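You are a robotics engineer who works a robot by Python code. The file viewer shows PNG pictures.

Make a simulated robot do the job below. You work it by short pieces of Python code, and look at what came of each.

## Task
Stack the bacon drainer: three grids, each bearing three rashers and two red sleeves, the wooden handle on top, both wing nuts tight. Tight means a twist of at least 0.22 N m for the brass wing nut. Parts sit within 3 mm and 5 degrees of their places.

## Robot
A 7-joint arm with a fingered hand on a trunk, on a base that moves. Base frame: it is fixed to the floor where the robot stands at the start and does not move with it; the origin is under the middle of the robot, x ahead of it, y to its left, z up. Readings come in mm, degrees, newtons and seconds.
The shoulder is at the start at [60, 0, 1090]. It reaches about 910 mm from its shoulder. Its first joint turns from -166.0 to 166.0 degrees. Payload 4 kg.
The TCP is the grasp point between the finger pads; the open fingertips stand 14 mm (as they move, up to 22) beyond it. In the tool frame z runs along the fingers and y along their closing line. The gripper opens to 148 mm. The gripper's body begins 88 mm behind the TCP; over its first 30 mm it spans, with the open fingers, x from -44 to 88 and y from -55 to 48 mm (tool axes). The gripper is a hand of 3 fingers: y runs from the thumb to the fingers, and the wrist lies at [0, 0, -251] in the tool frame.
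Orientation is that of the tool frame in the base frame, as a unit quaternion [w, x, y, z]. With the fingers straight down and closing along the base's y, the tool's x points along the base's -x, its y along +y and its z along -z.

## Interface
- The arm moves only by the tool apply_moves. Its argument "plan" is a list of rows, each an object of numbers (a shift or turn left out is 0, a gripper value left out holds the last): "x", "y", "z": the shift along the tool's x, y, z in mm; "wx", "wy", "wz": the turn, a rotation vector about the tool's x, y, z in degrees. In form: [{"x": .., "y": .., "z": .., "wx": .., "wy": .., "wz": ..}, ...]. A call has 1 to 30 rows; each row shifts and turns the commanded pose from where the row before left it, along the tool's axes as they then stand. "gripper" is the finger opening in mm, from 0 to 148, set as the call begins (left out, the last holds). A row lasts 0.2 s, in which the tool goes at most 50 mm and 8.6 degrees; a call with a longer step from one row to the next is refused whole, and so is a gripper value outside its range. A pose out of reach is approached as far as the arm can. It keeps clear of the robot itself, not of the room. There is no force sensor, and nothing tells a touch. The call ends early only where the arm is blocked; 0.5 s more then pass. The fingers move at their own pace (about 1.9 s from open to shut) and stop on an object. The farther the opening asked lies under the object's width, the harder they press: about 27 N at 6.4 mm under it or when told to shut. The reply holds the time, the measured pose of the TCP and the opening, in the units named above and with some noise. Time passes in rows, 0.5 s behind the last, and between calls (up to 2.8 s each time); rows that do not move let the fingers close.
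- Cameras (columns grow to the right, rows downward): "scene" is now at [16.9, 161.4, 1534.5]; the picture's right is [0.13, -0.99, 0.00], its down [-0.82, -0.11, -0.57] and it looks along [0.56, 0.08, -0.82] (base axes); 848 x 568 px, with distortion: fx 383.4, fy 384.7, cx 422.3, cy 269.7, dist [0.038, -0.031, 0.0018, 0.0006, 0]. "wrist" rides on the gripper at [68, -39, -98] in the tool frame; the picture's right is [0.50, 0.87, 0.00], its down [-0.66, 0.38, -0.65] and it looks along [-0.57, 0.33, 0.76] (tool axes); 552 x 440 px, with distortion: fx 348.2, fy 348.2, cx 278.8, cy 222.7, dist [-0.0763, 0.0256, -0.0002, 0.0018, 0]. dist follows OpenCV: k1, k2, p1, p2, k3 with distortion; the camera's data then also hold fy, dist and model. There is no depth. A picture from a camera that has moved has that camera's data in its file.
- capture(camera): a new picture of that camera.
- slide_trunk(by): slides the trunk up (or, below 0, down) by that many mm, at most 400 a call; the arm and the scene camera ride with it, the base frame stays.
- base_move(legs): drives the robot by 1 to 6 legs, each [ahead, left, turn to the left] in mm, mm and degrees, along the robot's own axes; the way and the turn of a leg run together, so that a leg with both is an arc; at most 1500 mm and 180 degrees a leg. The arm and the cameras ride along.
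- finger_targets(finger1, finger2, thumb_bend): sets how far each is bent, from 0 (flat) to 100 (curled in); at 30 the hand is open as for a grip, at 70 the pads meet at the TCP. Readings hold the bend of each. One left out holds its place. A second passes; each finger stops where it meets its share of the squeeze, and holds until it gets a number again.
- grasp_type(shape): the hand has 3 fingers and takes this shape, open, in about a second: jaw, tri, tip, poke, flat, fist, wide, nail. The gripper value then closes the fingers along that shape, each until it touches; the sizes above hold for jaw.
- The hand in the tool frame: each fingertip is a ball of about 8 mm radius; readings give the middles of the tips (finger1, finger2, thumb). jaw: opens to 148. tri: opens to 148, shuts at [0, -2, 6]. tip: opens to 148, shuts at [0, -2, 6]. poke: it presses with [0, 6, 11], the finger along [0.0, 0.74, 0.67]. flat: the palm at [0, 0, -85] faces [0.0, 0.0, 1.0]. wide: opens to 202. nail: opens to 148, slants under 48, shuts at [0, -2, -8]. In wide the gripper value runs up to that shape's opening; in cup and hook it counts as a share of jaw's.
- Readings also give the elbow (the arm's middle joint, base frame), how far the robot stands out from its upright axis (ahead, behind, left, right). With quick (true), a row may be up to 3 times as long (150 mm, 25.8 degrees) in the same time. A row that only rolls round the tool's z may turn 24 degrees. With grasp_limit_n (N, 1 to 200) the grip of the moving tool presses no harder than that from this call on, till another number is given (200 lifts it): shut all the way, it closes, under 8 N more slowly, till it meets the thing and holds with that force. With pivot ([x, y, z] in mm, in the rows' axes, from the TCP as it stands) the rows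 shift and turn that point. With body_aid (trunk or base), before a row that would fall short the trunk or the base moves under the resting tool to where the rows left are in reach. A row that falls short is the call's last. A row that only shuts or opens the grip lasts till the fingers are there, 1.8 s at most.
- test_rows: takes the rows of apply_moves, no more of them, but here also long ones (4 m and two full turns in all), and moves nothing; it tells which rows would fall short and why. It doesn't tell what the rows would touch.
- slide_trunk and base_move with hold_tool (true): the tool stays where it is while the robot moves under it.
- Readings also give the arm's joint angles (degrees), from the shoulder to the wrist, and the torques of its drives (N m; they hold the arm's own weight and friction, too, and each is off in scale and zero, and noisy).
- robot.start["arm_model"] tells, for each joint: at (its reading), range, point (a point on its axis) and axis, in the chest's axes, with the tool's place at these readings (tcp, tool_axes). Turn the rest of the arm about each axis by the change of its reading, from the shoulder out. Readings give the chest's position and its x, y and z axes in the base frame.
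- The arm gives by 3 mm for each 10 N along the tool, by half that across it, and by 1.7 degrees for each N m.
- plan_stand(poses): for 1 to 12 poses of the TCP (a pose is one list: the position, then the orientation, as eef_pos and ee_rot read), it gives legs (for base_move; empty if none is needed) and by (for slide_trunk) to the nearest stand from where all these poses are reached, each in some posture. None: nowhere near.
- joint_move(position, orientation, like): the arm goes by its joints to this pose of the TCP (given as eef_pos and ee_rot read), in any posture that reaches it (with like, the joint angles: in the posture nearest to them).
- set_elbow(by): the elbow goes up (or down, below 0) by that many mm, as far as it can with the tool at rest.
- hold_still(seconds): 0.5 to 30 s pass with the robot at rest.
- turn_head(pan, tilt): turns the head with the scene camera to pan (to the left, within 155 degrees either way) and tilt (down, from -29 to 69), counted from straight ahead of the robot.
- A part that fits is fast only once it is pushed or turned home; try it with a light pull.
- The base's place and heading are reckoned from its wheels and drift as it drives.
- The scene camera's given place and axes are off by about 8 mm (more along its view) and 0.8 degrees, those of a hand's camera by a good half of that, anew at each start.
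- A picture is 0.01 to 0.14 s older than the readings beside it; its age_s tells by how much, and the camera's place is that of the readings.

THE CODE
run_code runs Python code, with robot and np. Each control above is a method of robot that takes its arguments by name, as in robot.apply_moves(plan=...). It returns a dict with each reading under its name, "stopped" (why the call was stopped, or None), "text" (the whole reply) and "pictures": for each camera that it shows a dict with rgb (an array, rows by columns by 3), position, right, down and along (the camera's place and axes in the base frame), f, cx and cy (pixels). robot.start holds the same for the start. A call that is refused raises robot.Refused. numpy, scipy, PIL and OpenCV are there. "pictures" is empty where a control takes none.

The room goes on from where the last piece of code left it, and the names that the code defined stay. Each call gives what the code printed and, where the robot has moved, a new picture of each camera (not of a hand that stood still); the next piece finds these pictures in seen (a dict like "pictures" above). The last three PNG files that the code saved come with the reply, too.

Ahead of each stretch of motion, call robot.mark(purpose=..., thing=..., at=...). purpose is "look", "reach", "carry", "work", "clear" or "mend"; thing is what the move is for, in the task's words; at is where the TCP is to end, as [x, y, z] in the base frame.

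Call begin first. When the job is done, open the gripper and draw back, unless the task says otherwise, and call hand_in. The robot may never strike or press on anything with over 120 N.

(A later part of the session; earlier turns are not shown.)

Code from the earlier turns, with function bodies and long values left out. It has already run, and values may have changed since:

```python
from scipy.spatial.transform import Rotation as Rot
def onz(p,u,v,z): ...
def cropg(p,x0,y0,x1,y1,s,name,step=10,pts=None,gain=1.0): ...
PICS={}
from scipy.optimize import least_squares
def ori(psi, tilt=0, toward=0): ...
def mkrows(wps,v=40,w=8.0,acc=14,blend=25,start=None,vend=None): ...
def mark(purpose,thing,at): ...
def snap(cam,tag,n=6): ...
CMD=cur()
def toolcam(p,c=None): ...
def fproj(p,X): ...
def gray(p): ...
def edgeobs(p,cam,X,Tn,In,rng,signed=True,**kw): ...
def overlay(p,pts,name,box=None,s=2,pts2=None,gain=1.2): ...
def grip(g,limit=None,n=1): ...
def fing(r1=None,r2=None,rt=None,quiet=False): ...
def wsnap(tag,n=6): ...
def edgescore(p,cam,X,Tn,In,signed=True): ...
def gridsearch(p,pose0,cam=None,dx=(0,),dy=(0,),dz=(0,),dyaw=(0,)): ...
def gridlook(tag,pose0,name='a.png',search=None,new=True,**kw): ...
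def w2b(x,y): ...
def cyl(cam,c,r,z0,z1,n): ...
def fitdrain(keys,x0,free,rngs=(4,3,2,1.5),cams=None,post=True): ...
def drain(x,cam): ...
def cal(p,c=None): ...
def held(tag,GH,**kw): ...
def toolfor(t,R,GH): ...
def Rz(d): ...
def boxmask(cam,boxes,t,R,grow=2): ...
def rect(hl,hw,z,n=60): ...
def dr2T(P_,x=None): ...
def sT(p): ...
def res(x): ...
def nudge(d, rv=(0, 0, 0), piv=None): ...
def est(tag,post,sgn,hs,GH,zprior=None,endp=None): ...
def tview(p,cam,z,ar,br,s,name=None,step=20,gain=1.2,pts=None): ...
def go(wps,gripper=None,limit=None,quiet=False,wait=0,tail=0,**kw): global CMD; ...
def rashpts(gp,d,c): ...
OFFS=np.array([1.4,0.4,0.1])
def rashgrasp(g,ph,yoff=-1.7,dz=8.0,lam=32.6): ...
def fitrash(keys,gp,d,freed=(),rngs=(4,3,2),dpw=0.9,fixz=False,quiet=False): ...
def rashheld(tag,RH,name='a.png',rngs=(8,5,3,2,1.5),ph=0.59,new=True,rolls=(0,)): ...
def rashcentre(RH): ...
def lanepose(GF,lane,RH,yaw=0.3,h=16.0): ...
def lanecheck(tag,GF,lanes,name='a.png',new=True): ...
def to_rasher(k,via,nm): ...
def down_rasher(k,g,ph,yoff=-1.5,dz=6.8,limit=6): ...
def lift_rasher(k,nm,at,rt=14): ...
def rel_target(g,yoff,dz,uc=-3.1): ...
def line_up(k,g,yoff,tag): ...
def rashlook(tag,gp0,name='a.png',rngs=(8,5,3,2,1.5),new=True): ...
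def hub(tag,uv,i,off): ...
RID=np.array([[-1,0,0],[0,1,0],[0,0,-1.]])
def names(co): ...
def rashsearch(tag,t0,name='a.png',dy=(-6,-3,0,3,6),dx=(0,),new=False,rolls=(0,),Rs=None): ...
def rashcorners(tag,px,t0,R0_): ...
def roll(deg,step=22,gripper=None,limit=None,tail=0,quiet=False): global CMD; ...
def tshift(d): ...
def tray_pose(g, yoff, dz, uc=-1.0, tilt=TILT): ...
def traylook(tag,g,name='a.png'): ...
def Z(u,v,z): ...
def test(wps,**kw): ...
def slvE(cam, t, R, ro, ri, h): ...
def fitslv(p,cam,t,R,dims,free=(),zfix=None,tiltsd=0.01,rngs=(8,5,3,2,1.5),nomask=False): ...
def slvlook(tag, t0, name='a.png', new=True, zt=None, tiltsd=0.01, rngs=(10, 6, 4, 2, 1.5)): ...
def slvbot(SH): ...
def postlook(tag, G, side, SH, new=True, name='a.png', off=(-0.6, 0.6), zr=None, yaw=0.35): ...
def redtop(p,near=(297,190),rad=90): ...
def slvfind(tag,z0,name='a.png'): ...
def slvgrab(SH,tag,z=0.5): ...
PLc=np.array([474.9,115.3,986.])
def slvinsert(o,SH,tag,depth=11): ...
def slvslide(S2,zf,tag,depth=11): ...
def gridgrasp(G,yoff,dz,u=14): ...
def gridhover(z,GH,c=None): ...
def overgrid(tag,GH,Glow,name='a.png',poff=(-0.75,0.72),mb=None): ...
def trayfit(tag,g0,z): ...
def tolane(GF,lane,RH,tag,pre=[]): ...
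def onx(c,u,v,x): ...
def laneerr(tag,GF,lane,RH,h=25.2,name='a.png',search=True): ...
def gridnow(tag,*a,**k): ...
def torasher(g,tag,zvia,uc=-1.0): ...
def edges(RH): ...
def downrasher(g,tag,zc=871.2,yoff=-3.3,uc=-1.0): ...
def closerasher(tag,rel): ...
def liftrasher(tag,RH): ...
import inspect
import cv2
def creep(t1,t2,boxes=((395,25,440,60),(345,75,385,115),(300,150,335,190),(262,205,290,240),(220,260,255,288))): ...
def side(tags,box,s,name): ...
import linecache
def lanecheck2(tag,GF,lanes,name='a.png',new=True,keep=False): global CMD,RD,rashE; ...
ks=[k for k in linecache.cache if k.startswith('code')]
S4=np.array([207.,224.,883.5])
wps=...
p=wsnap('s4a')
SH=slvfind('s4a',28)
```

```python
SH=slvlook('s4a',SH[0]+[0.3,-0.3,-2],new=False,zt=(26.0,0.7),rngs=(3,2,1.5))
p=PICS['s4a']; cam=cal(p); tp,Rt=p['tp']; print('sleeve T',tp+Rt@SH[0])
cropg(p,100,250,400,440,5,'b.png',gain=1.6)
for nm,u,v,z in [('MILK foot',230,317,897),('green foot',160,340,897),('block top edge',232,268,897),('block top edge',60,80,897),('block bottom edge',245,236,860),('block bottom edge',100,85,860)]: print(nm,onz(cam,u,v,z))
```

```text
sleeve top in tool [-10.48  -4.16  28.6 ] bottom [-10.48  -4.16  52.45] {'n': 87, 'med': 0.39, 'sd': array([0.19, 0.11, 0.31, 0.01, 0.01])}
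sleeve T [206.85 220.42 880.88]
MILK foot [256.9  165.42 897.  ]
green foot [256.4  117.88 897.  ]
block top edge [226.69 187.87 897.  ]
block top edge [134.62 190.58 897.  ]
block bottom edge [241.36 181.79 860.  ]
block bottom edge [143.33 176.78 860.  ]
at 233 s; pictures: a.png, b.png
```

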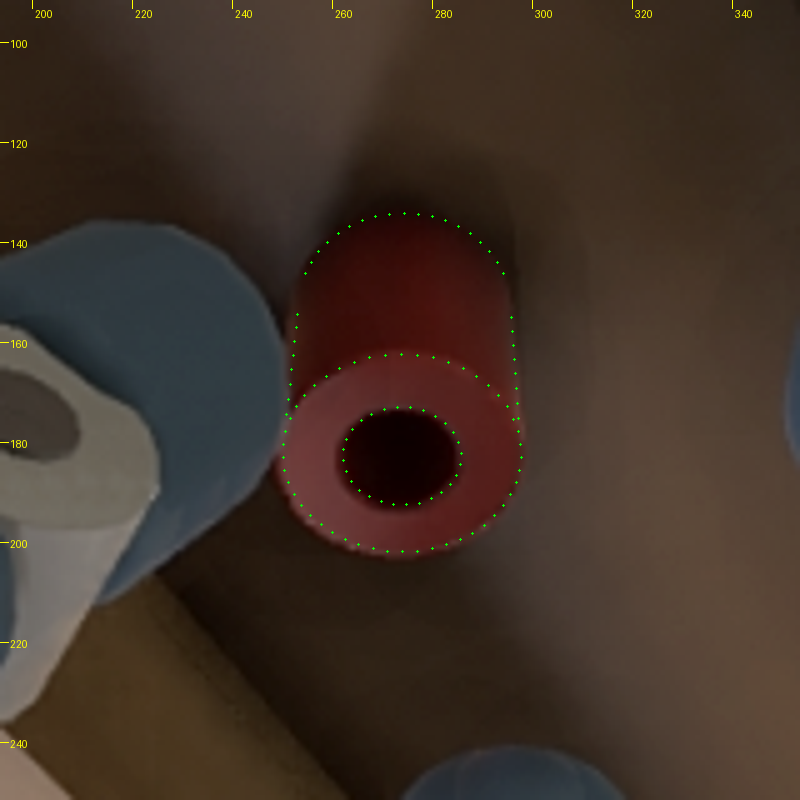

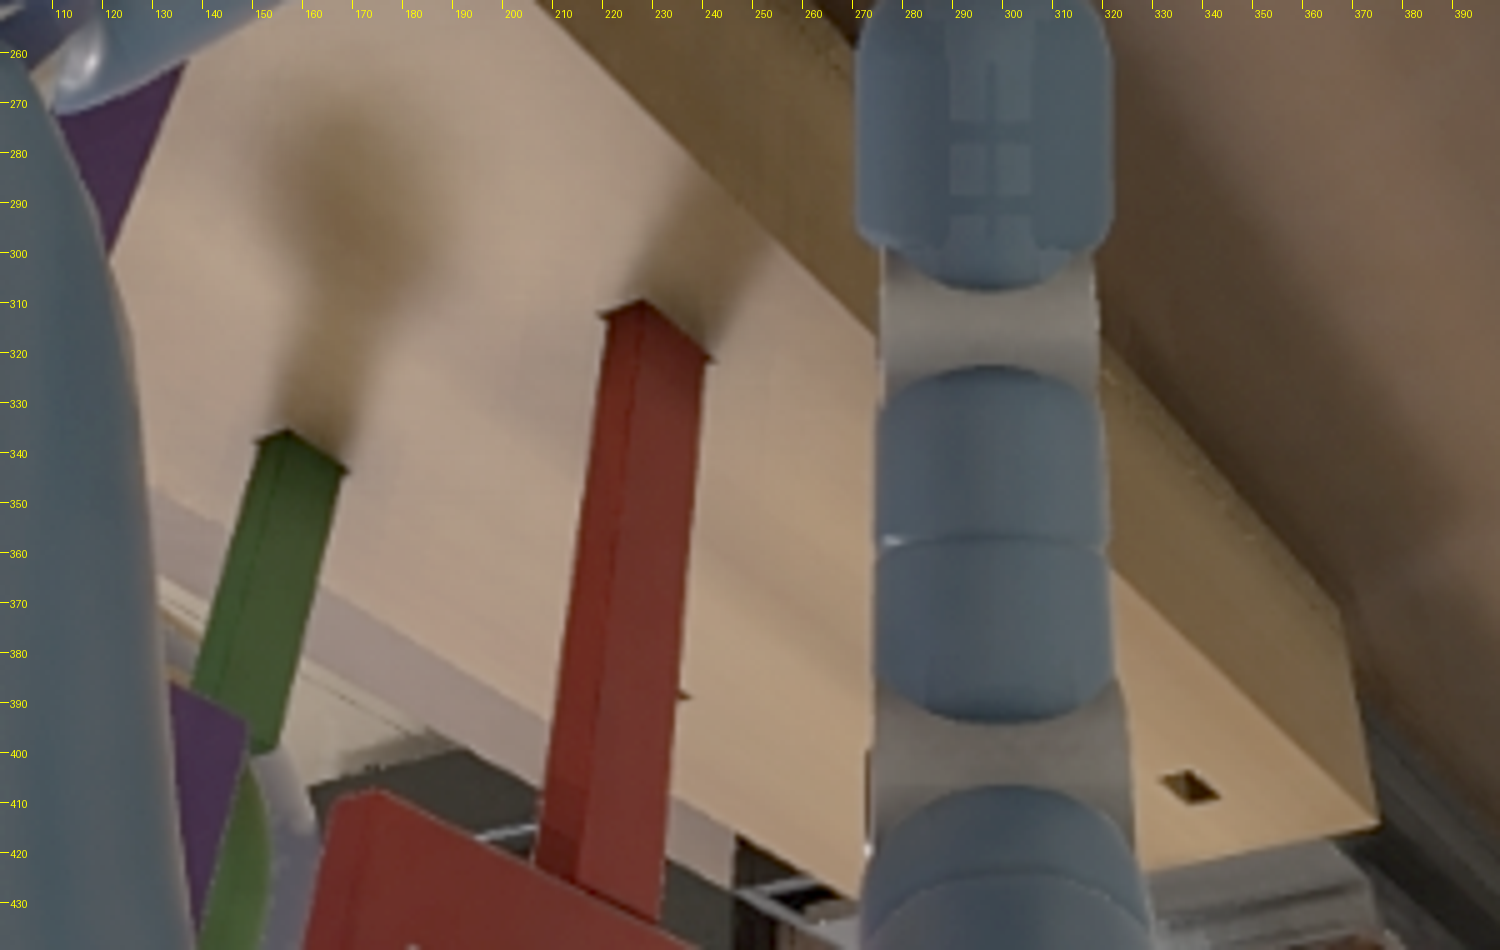

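```python
def slvgrab2(top_cmd,Rg,tag,z=0.5,via=None,g=13,lim=12):
    # top_cmd: sleeve top centre in the command frame; Rg: hand orientation
    b=np.array(top_cmd)-Rg@np.array([-0.8,0,z])
    go([(b+[0,0,14] if via is None else via,Rg,10),(b,Rg,8)],blend=12,tail=1,quiet=True)
    S_=slvlook(tag+'0',(-0.8,0,z),name='b.png'); return S_
top=CMD[0]+CMD[1]@np.array([-9.0,-4.8,26.3]); print(top)
Rg=ori(150,6,180); print(Rg[:,2])
SH=slvgrab2(top,Rg,'s4b')
```

```text
[205.94 219.41 885.1 ]
[ 0.   -0.1  -0.99]
sleeve top in tool [-2.1   2.45  1.91] bottom [ 0.06  3.7  25.63] {'n': 77, 'med': 0.32, 'sd': array([0.13, 0.1 , 0.21, 0.01, 0.01])}
at 235 s; pictures: scene, wrist, b.png
```

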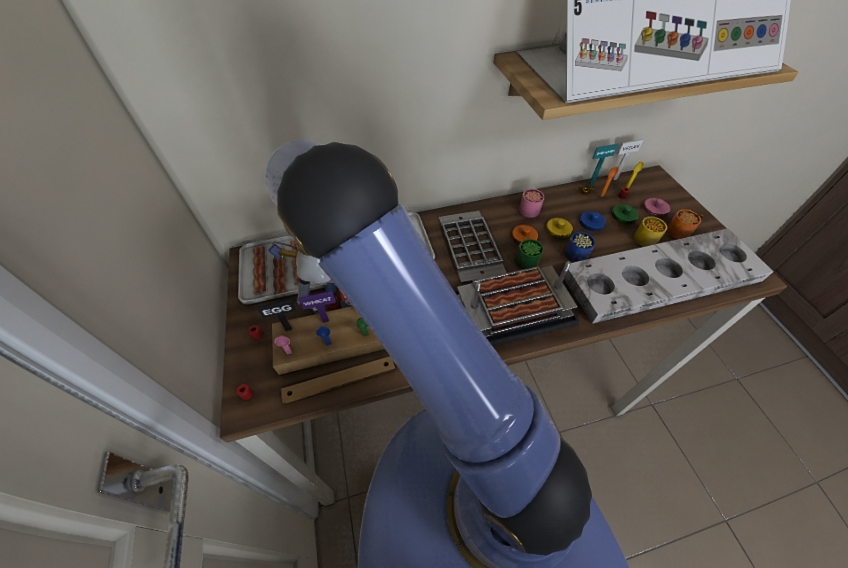

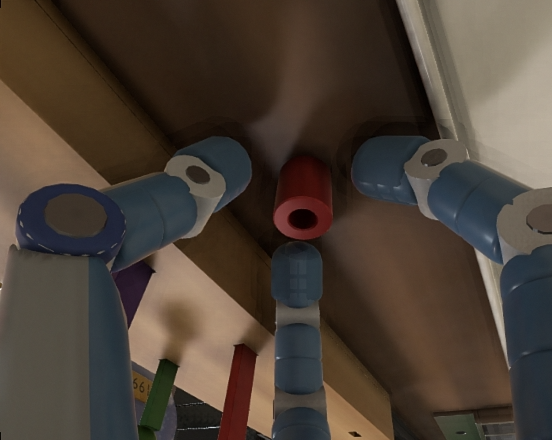

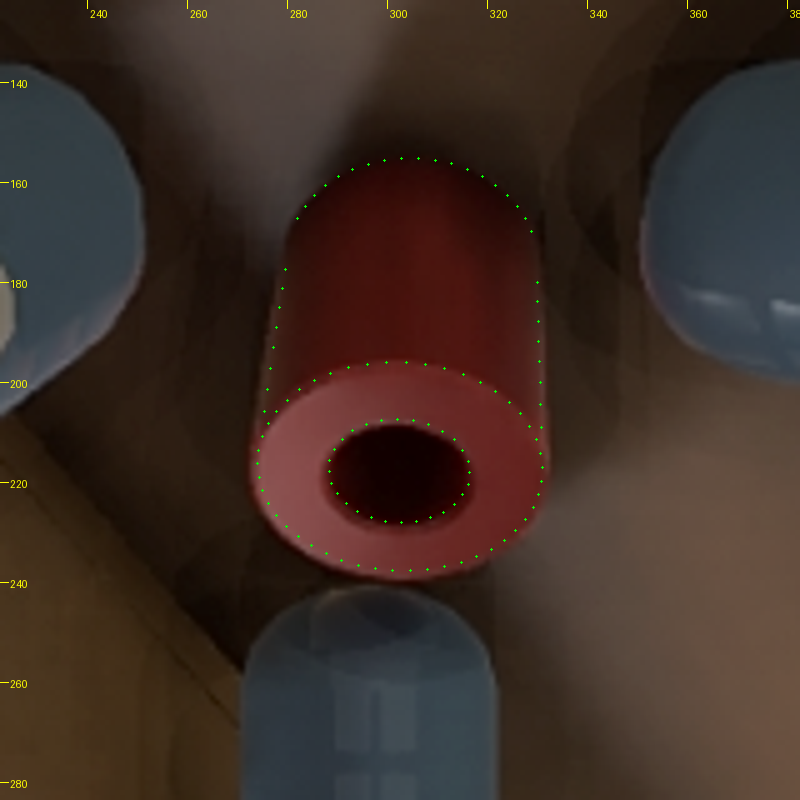

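```python
for tag in ['s4a','s4b0','s3a','s1a','s1b']:
    p=PICS[tag]; cam=cal(p); tp,Rt=p['tp']; ce,st=redtop(p)
    t0=onz(cam,*ce,872)+[0,0,12]
    t1,R1,dm,info=fitslv(p,cam,t0,np.eye(3),(10,5,24),free=(0,1,2),zfix=lambda t,R,d:(t[2]-d[2]-860.0)/0.05,rngs=(8,5,3,2,1.5),nomask=True); print(tag,t1,dm,info['n'],info['med'],'in tool',Rt.T@(t1-tp))
    if tag=='s4b0': overlay(p,fproj(cam,slvE(cam,t1,R1,*dm)[0]),'a.png',(250,140,360,250),9)
```

```text
s4a [205.5  221.22 883.16] [ 9.51  4.53 23.16] 90 0.45 in tool [-9.12 -4.92 26.32]
s4b0 [207.52 221.42 882.26] [ 9.9   4.21 22.26] 88 0.31 in tool [-0.63  1.2  -0.57]
s3a [361.56 239.47 883.33] [ 9.57  4.53 23.33] 105 0.17 in tool [ 2.2   2.72 24.62]
s1a [356.69  66.23 883.54] [ 9.55  4.73 23.54] 109 0.29 in tool [-4.09  0.98 27.7 ]
s1b [356.9   64.6  883.32] [ 9.48  4.84 23.32] 108 0.36 in tool [1.97 1.45 2.24]
at 235 s; pictures: a.png
```

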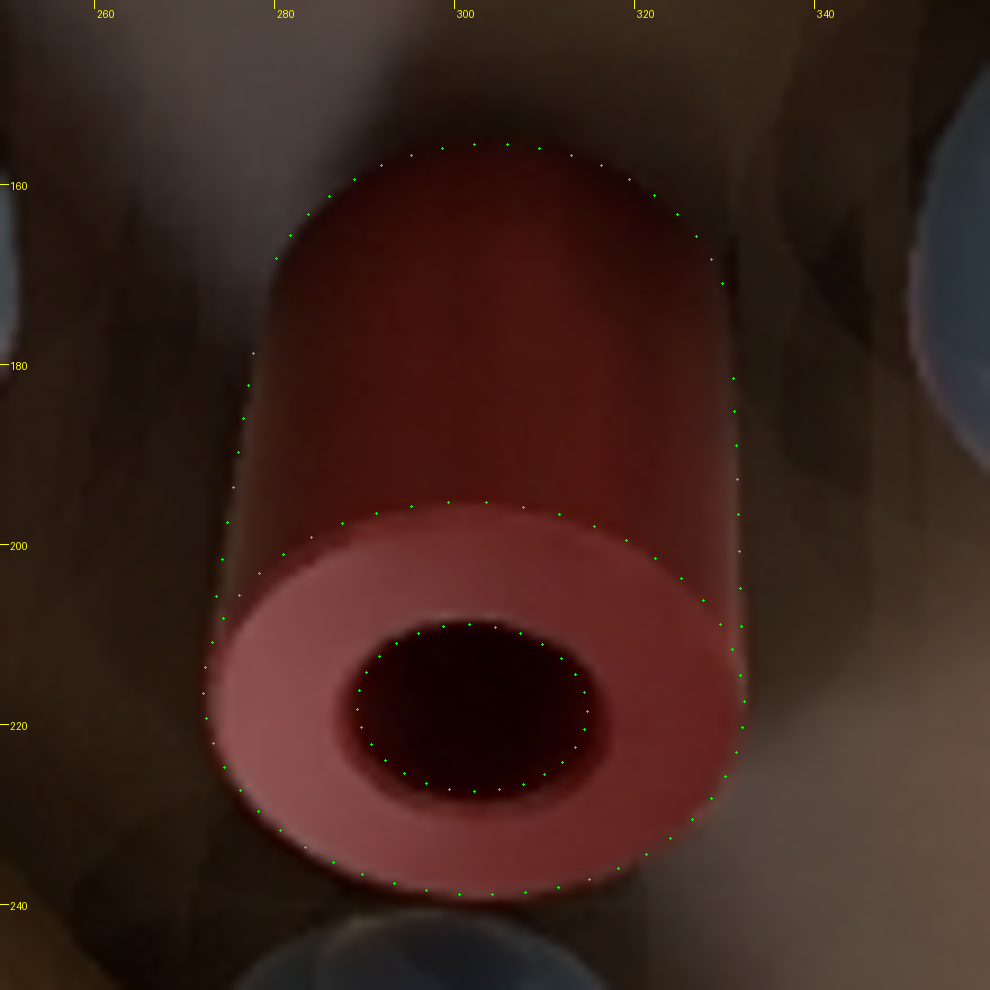

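```python
grip(13,12)
mark('carry','red sleeve',(PLc[0],PLc[1],935))
go([(CMD[0]+[2,5,20],CMD[1],10),(CMD[0]+[25,22,50],CMD[1],25)],tail=1,blend=15)
SH=slvlook('s4c',(-0.8,0,0.),tiltsd=6)
print(SH[1][:,2], 'in table',CMD[1]@SH[1][:,2])
```

```text
t 235.8 T [203.92 221.37 882.8 ] psi 149.90 zax [0.0053, -0.108, -0.9941] gap 17.4 stop None
   q [-35.6, 40.1, -16.7, 94.4, 15.8, 53.7, 71.6] tq [0.4, -18.24, -1.37, -5.8, 0.03, 0.02, -0.01] elbow [ 267.31   -3.41 1325.5 ] tips [[14.1, 6.4, 5.4], [-12.5, 6.9, 5.0], [-0.1, -14.6, 5.2]]
   camTCP [206.3  221.16 881.96] err [ 0.76  1.01 -3.57] rot err [-0.17 -0.38  0.16]
t 237.2 T [228.62 242.58 935.2 ] psi 149.90 zax [0.0053, -0.108, -0.9941] gap 17.4 stop None
   q [-32.7, 36.9, -18.1, 89.6, 14.1, 61.7, 69.7] tq [0.28, -17.35, -1.61, -6.6, 0.01, 0.09, 0.01] elbow [ 289.41  -10.89 1336.  ] tips [[13.3, 7.8, 5.1], [-12.5, 6.9, 5.0], [-0.1, -14.6, 5.2]]
   rows 6 camTCP [229.32 242.09 934.75] err [-1.23 -0.06 -0.77] rot err [-0.28 -0.21  0.1 ]
sleeve top in tool [-0.58  1.43 -0.71] bottom [-0.31  1.75 23.14] {'n': 65, 'med': 0.29, 'sd': array([0.17, 0.13, 0.23, 0.3 , 0.31])}
[-0.01 -0.01 -1.  ] in table [-0.01  0.09  1.  ]
at 237 s; pictures: scene, wrist, a.png
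```

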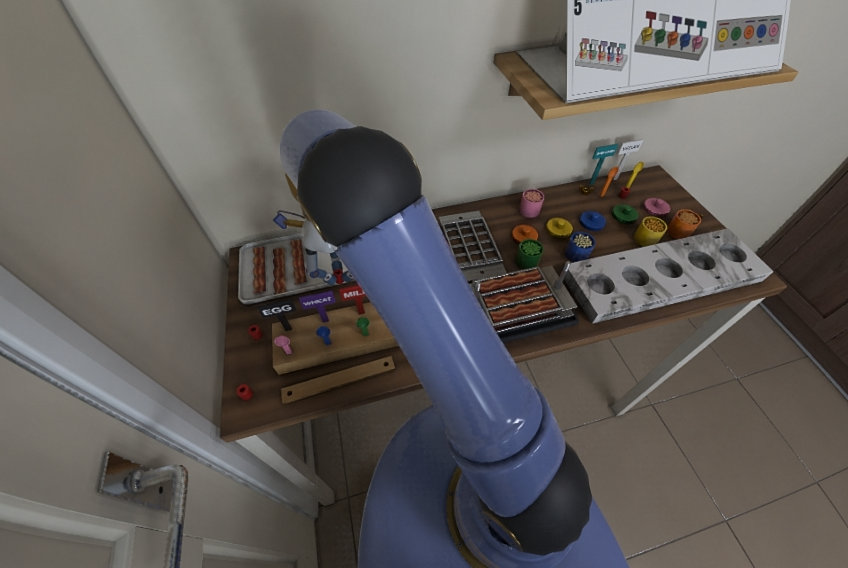

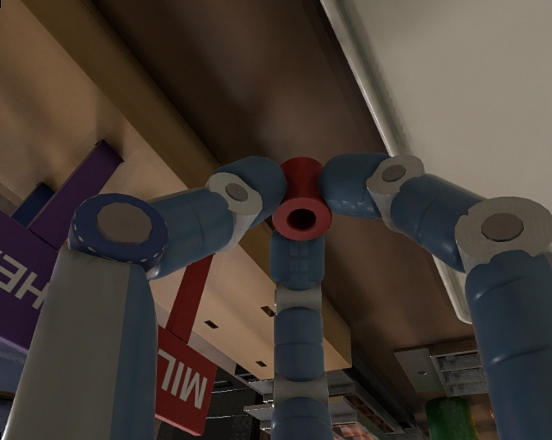

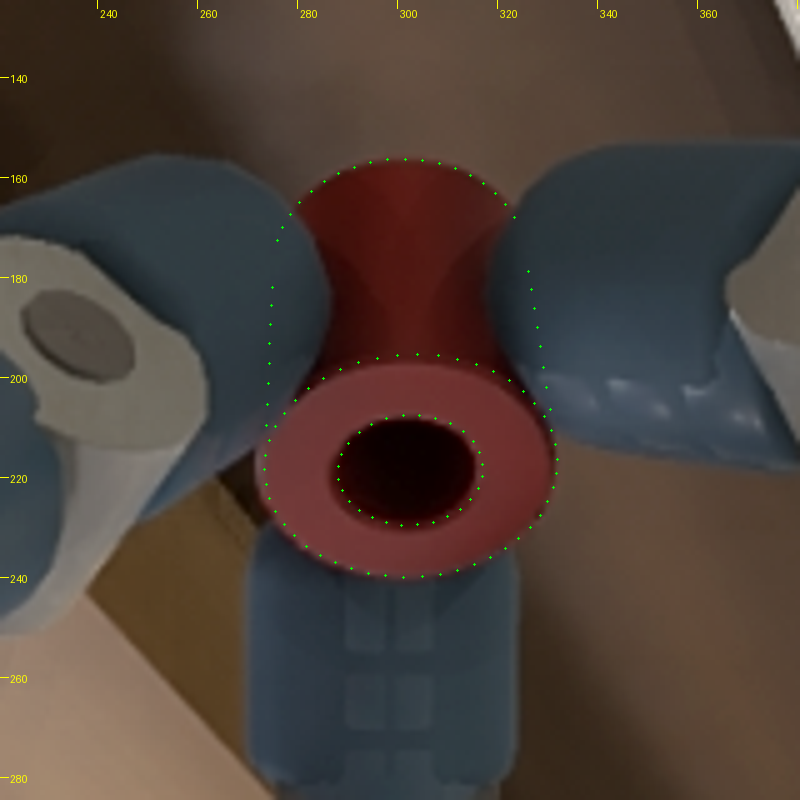

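```python
side(['s1d','s3c','s4c'],(255,140,350,255),6,'a.png')
def fitslv2(tag,t,R,dims=(9.9,4.8,23.6),tiltsd=8,name=None,rngs=(4,3,2,1.5),free=()):
    p=PICS[tag]; cam=toolcam(p); gray(p); fm=p['fm']; p['fm']=np.zeros_like(fm); dims=np.array(dims,float); t=np.array(t,float); Rp=R; free=list(free)
    a=p['rgb'].astype(np.float32); blue=cv2.dilate(((a[...,2]>1.15*a[...,0])).astype(np.uint8),np.ones((7,7),np.uint8))>0
    for rng in rngs:
        X,Tn,In,kind=slvE(cam,t,R,*dims); q,n,ok=edgeobs(p,cam,X,Tn,In,rng,True,chan=(1,-.3,-.3),minc=1.5)
        uv=fproj(cam,X).round().astype(int); ok=ok&(kind!=3)&~((kind==2)&blue[uv[:,1],uv[:,0]])
        def unp(x):
            dd=dims.copy(); dd[free]=x[5:]; return t+x[:3],Rot.from_rotvec(np.radians([x[3],x[4],0])).as_matrix()@R,dd
        def res(x):
            tt,RR,dd=unp(x); k=np.where(kind==1,dd[1]/dims[1],dd[0]/dims[0]); Xn=(((X-t)@R)*np.c_[k,k,np.full(len(X),dd[2]/dims[2])])@RR.T+tt
            return np.r_[(((fproj(cam,Xn)-q)*n).sum(1))[ok]/max(0.4,rng/5),np.degrees(Rot.from_matrix(RR@Rp.T).as_rotvec()[:2])/tiltsd]
        so=least_squares(res,np.r_[np.zeros(5),dims[free]],loss='soft_l1'); t,R,dims=unp(so.x)
    p['fm']=fm
    print(tag,'top',t,'bottom',t-dims[2]*R[:,2],'axis deg',np.degrees(R[:2,2]),dims,'n',ok.sum(),'med %.2f'%(np.median(np.abs(so.fun))*.4),np.sqrt(np.diag(np.linalg.inv(so.jac.T@so.jac))))
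    if name: uv=fproj(cam,slvE(cam,t,R,*dims)[0]); c=uv.mean(0).astype(int); overlay(p,uv,name,(c[0]-55,c[1]-60,c[0]+55,c[1]+50),8)
    return t,R
for tag in ['s1c','s1d','s3b','s3c','s4c']: 
    r_=fitslv2(tag,(-0.6,1,-0.5),RID,free=(1,2),name='b.png')
```

```text
s1c top [-2.37  0.69  0.74] bottom [-1.94  1.47 24.08] axis deg [-1.05 -1.9 ] [ 9.9   4.91 23.36] n 81 med 0.21 [0.29 0.22 0.42 0.41 0.49 0.05 0.47]
s1d top [-3.56  1.55  2.66] bottom [-3.94  2.28 27.51] axis deg [ 0.88 -1.69] [ 9.9   4.92 24.87] n 81 med 0.28 [0.32 0.25 0.47 0.5  0.54 0.05 0.6 ]
s3b top [-2.82  1.89  0.58] bottom [-2.    2.37 23.8 ] axis deg [-2.03 -1.19] [ 9.9   4.75 23.23] n 85 med 0.23 [0.31 0.22 0.44 0.45 0.48 0.04 0.45]
s3c top [-4.29  3.22  2.19] bottom [-3.51  3.36 26.58] axis deg [-1.83 -0.33] [ 9.9   4.91 24.4 ] n 85 med 0.34 [0.38 0.28 0.55 0.48 0.5  0.05 0.55]
s4c top [-2.93  2.56  2.  ] bottom [-2.24  2.47 25.6 ] axis deg [-1.68  0.22] [ 9.9   4.87 23.61] n 86 med 0.28 [0.29 0.22 0.42 0.46 0.48 0.04 0.44]
at 237 s; pictures: a.png, b.png
```

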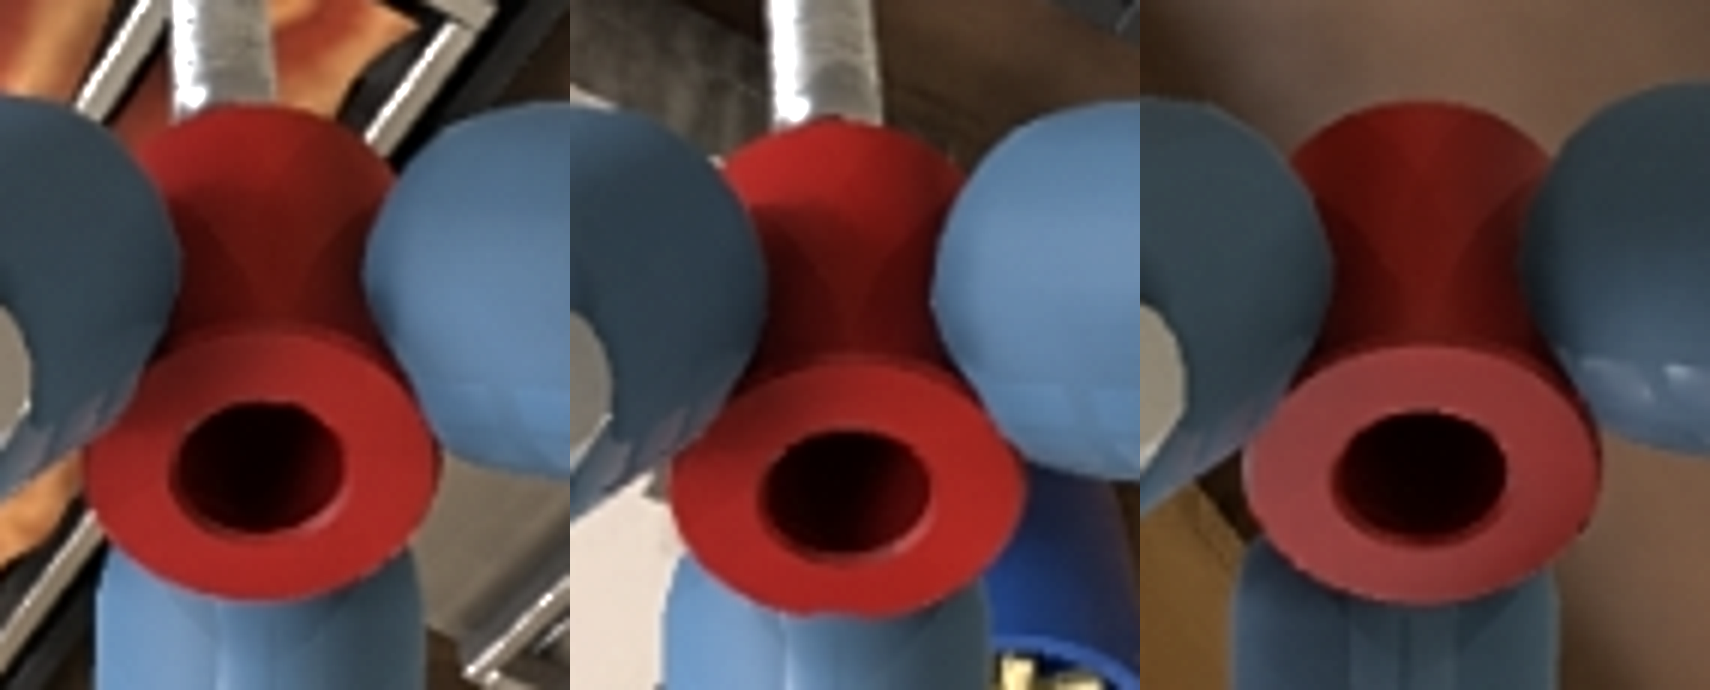

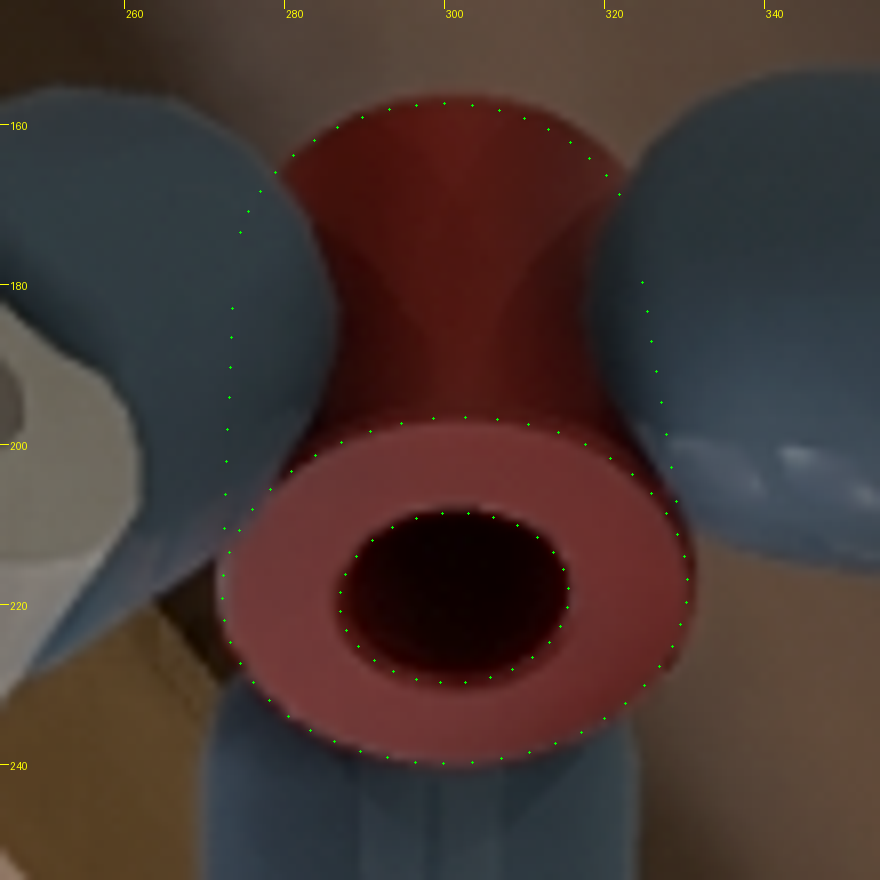

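```python
tR=ori(90); tg=PLc+[0,0,14]-tR@slvbot(SH)-OFFS
wps=[(np.array([335,243,990.]),ori(125,3,180),38),(tg+[-14,16,10],tR,38),(tg,tR,12)]
go(wps,tail=1)
SH=slvlook('s4d',SH[0],tiltsd=3,name='b.png')
o=postlook('s4d',(563.0,115.3,910.2),-1,SH,new=False,off=(-0.6,0.3))
for tag in ['s1d','s1e','s3c']: slvlook(tag,SH[0],tiltsd=3,name=None,new=False)
```

```text
t 239.9 T [ 472.82  115.03 1022.7 ] psi 90.06 zax [-0.004, 0.002, -1.0] gap 17.4 stop None
   q [-6.6, 1.5, -18.9, 122.8, 0.8, 55.7, -13.0] tq [0.15, -7.84, 0.64, -6.88, -0.06, 0.04, 0.0] elbow [ 408.86 -166.44 1423.2 ] tips [[13.7, 7.3, 5.5], [-12.5, 6.9, 5.0], [0.6, -14.7, 5.5]]
   rows 13 camTCP [ 472.24  113.52 1021.49] err [-0.95  0.37 -1.55] rot err [ 0.19  0.12 -0.15]
sleeve top in tool [-0.56  1.36 -1.11] bottom [-0.16  1.91 22.73] {'n': 85, 'med': 0.25, 'sd': array([0.14, 0.11, 0.19, 0.29, 0.25])}
grid [561.55 114.59 909.52] n 173 post-hole [ 0.18 -0.77] n 48 | post top - sleeve bottom [  1.38  -2.21 -13.44]
sleeve top in tool [-0.96 -0.2  -0.98] bottom [-1.06  0.68 22.86] {'n': 80, 'med': 0.27, 'sd': array([0.15, 0.11, 0.2 , 0.3 , 0.24])}
sleeve top in tool [-0.86 -0.31 -0.98] bottom [-1.11  0.69 22.84] {'n': 80, 'med': 0.27, 'sd': array([0.15, 0.11, 0.2 , 0.29, 0.23])}
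sleeve top in tool [-2.33  1.81 -0.63] bottom [-1.73  1.94 23.21] {'n': 87, 'med': 0.26, 'sd': array([0.13, 0.1 , 0.19, 0.26, 0.23])}
at 240 s; pictures: scene, wrist, b.png, a.png
```

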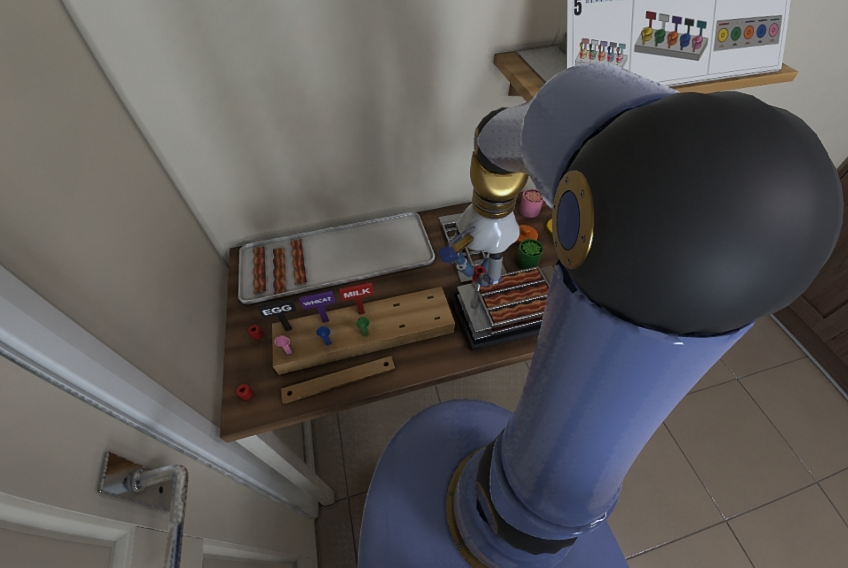

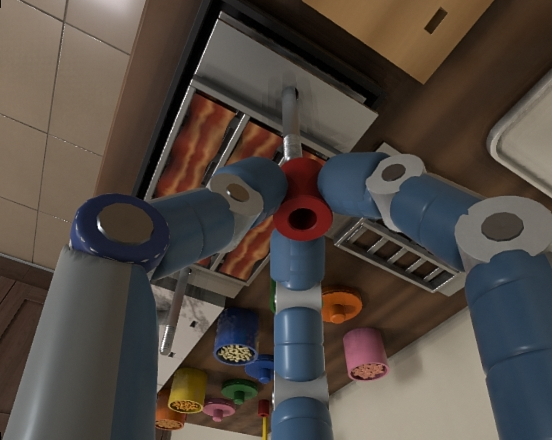

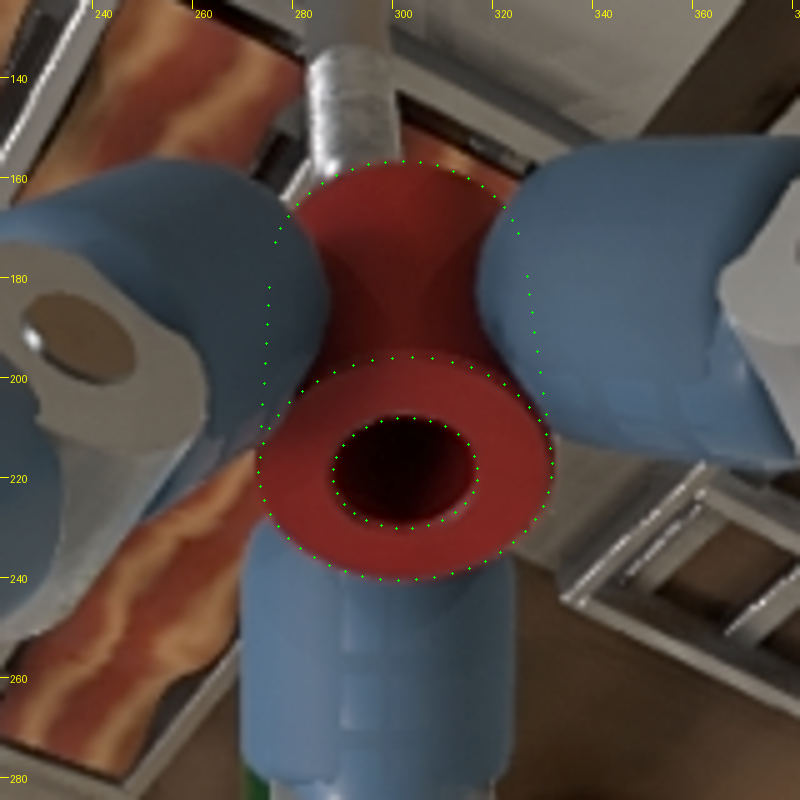

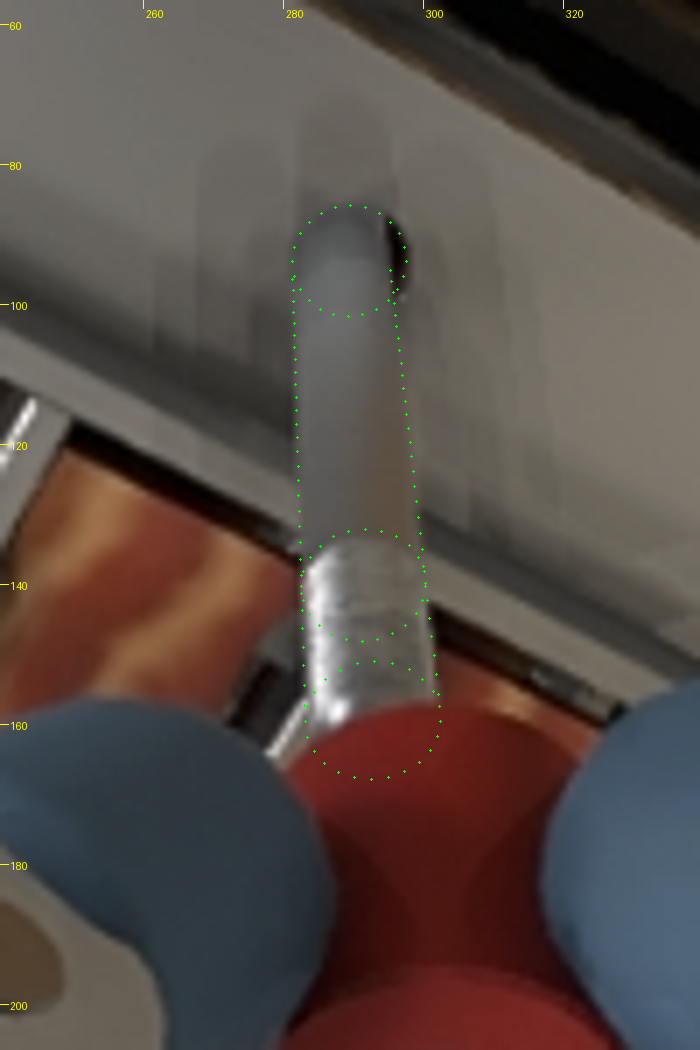

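```python
o=o+[0.35,0.2,0]
SH2,ok=slvinsert(o,SH,'s4e')
if ok: slvslide(SH2,910.2,'s4f')
```

```text
t 241.5 T [473.64 111.36 999.  ] psi 90.06 zax [-0.0044, -0.0008, -1.0] gap 17.6 stop None
   q [-6.0, 3.6, -19.1, 125.4, 1.6, 51.2, -14.3] tq [0.59, -8.74, 0.26, -6.09, 0.01, -0.05, -0.04] elbow [ 407.68 -153.52 1420.6 ] tips [[12.2, 8.3, 5.3], [-12.5, 6.9, 5.0], [0.6, -14.7, 5.5]]
   rows 7 camTCP [475.7  111.72 998.07] err [ 0.78  0.58 -0.53] rot err [ 0.18  0.05 -0.14]
sleeve top in tool [-0.9   1.49 -1.13] bottom [-0.08  2.3  22.69] {'n': 87, 'med': 0.24, 'sd': array([0.13, 0.11, 0.19, 0.26, 0.22])}
change in grip 0.40 z lag -0.5
t 243.3 T [472.68 113.09 934.7 ] psi 90.06 zax [-0.004, 0.002, -1.0] gap 17.1 stop None
   q [-4.5, 11.2, -18.3, 130.1, 5.7, 39.3, -18.0] tq [0.49, -10.52, -0.01, -4.99, -0.04, -0.01, -0.01] elbow [ 404.08 -109.83 1413.6 ] tips [[14.0, 7.6, 5.0], [-12.5, 6.9, 5.0], [0.6, -14.7, 5.5]]
   rows 8 camTCP [473.78 113.2  934.23] err [-1.13  2.06 -1.96] rot err [ 0.11  0.03 -0.14]
sleeve top in tool [-0.12  1.49 -1.64] bottom [ 0.16  2.16 22.2 ] {'n': 75, 'med': 0.23, 'sd': array([0.14, 0.1 , 0.21, 0.26, 0.24])}
grid (command frame) [564.13 115.03 911.76] yaw 0.41 {'med': 0.09701985912133682, 'n': 135, 'sd': array([0.09, 0.05, 0.1 , 0.11, 0.04, 0.04])}
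sleeve bottom above flange 2.3399336068581533
at 243 s; pictures: scene, wrist, a.png
```

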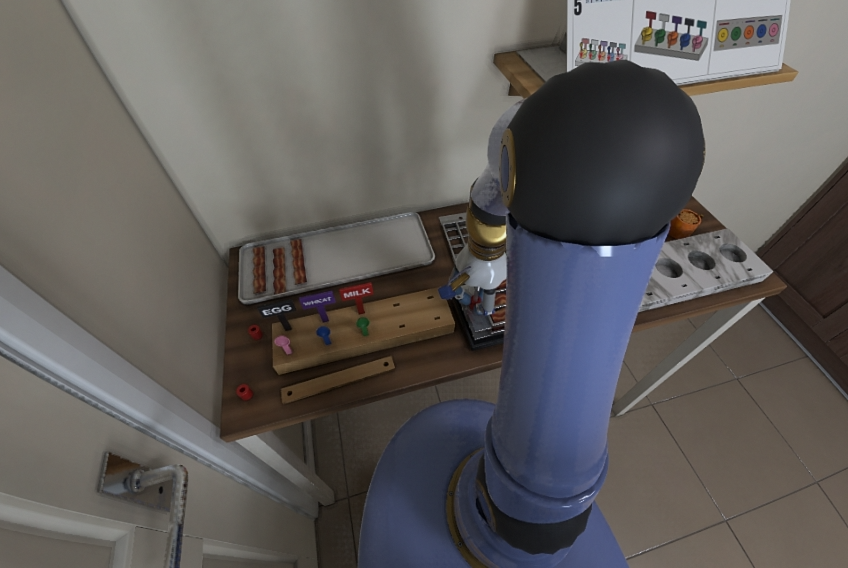

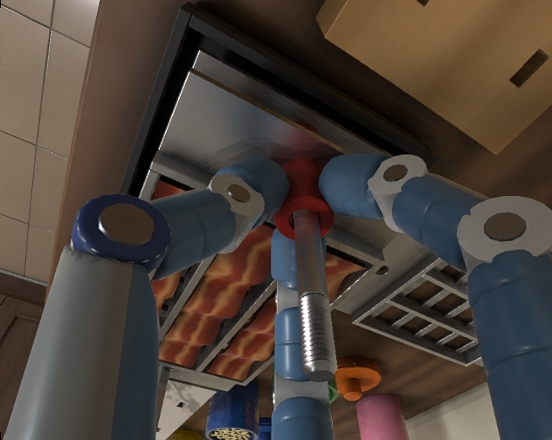

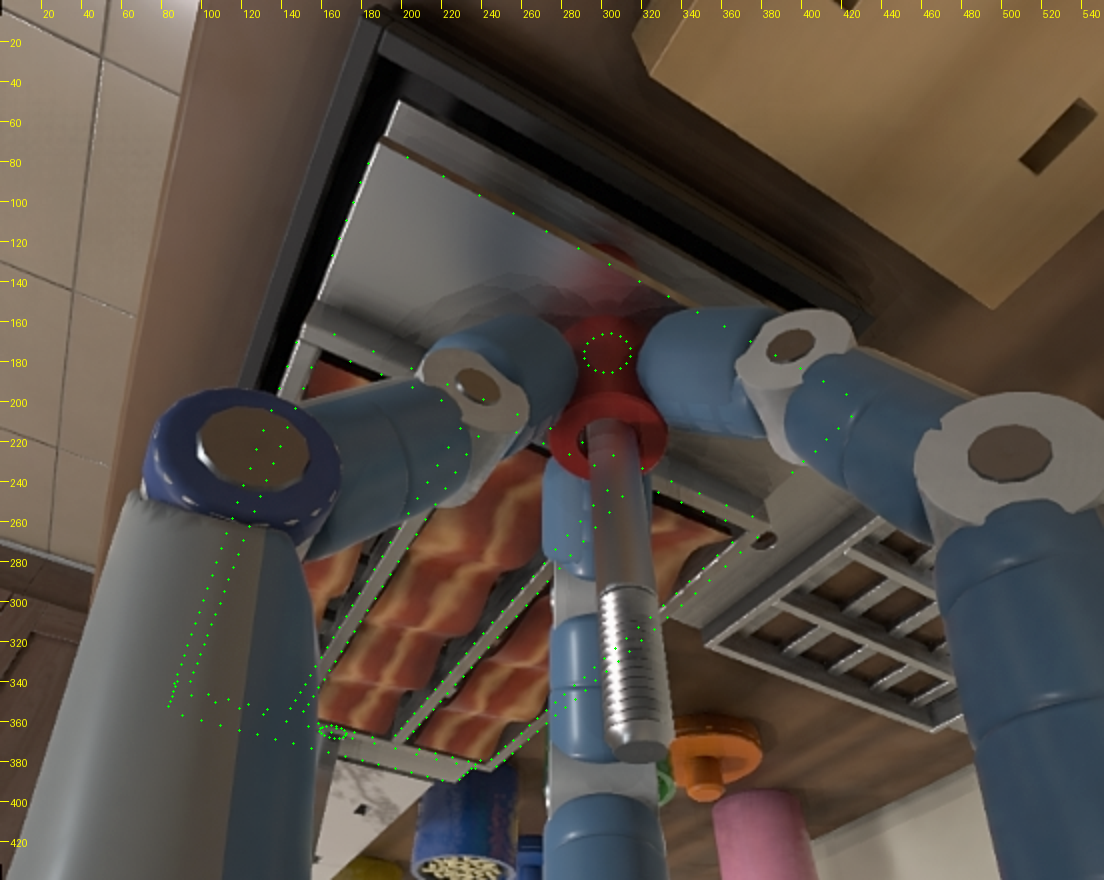

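```python
p=PICS['c4s']; cropg(p,0,150,330,568,4,'a.png',gain=1.3)
cropg(p,180,340,300,480,10,'b.png',gain=1.5)
```

```text
at 243 s; pictures: a.png, b.png
```

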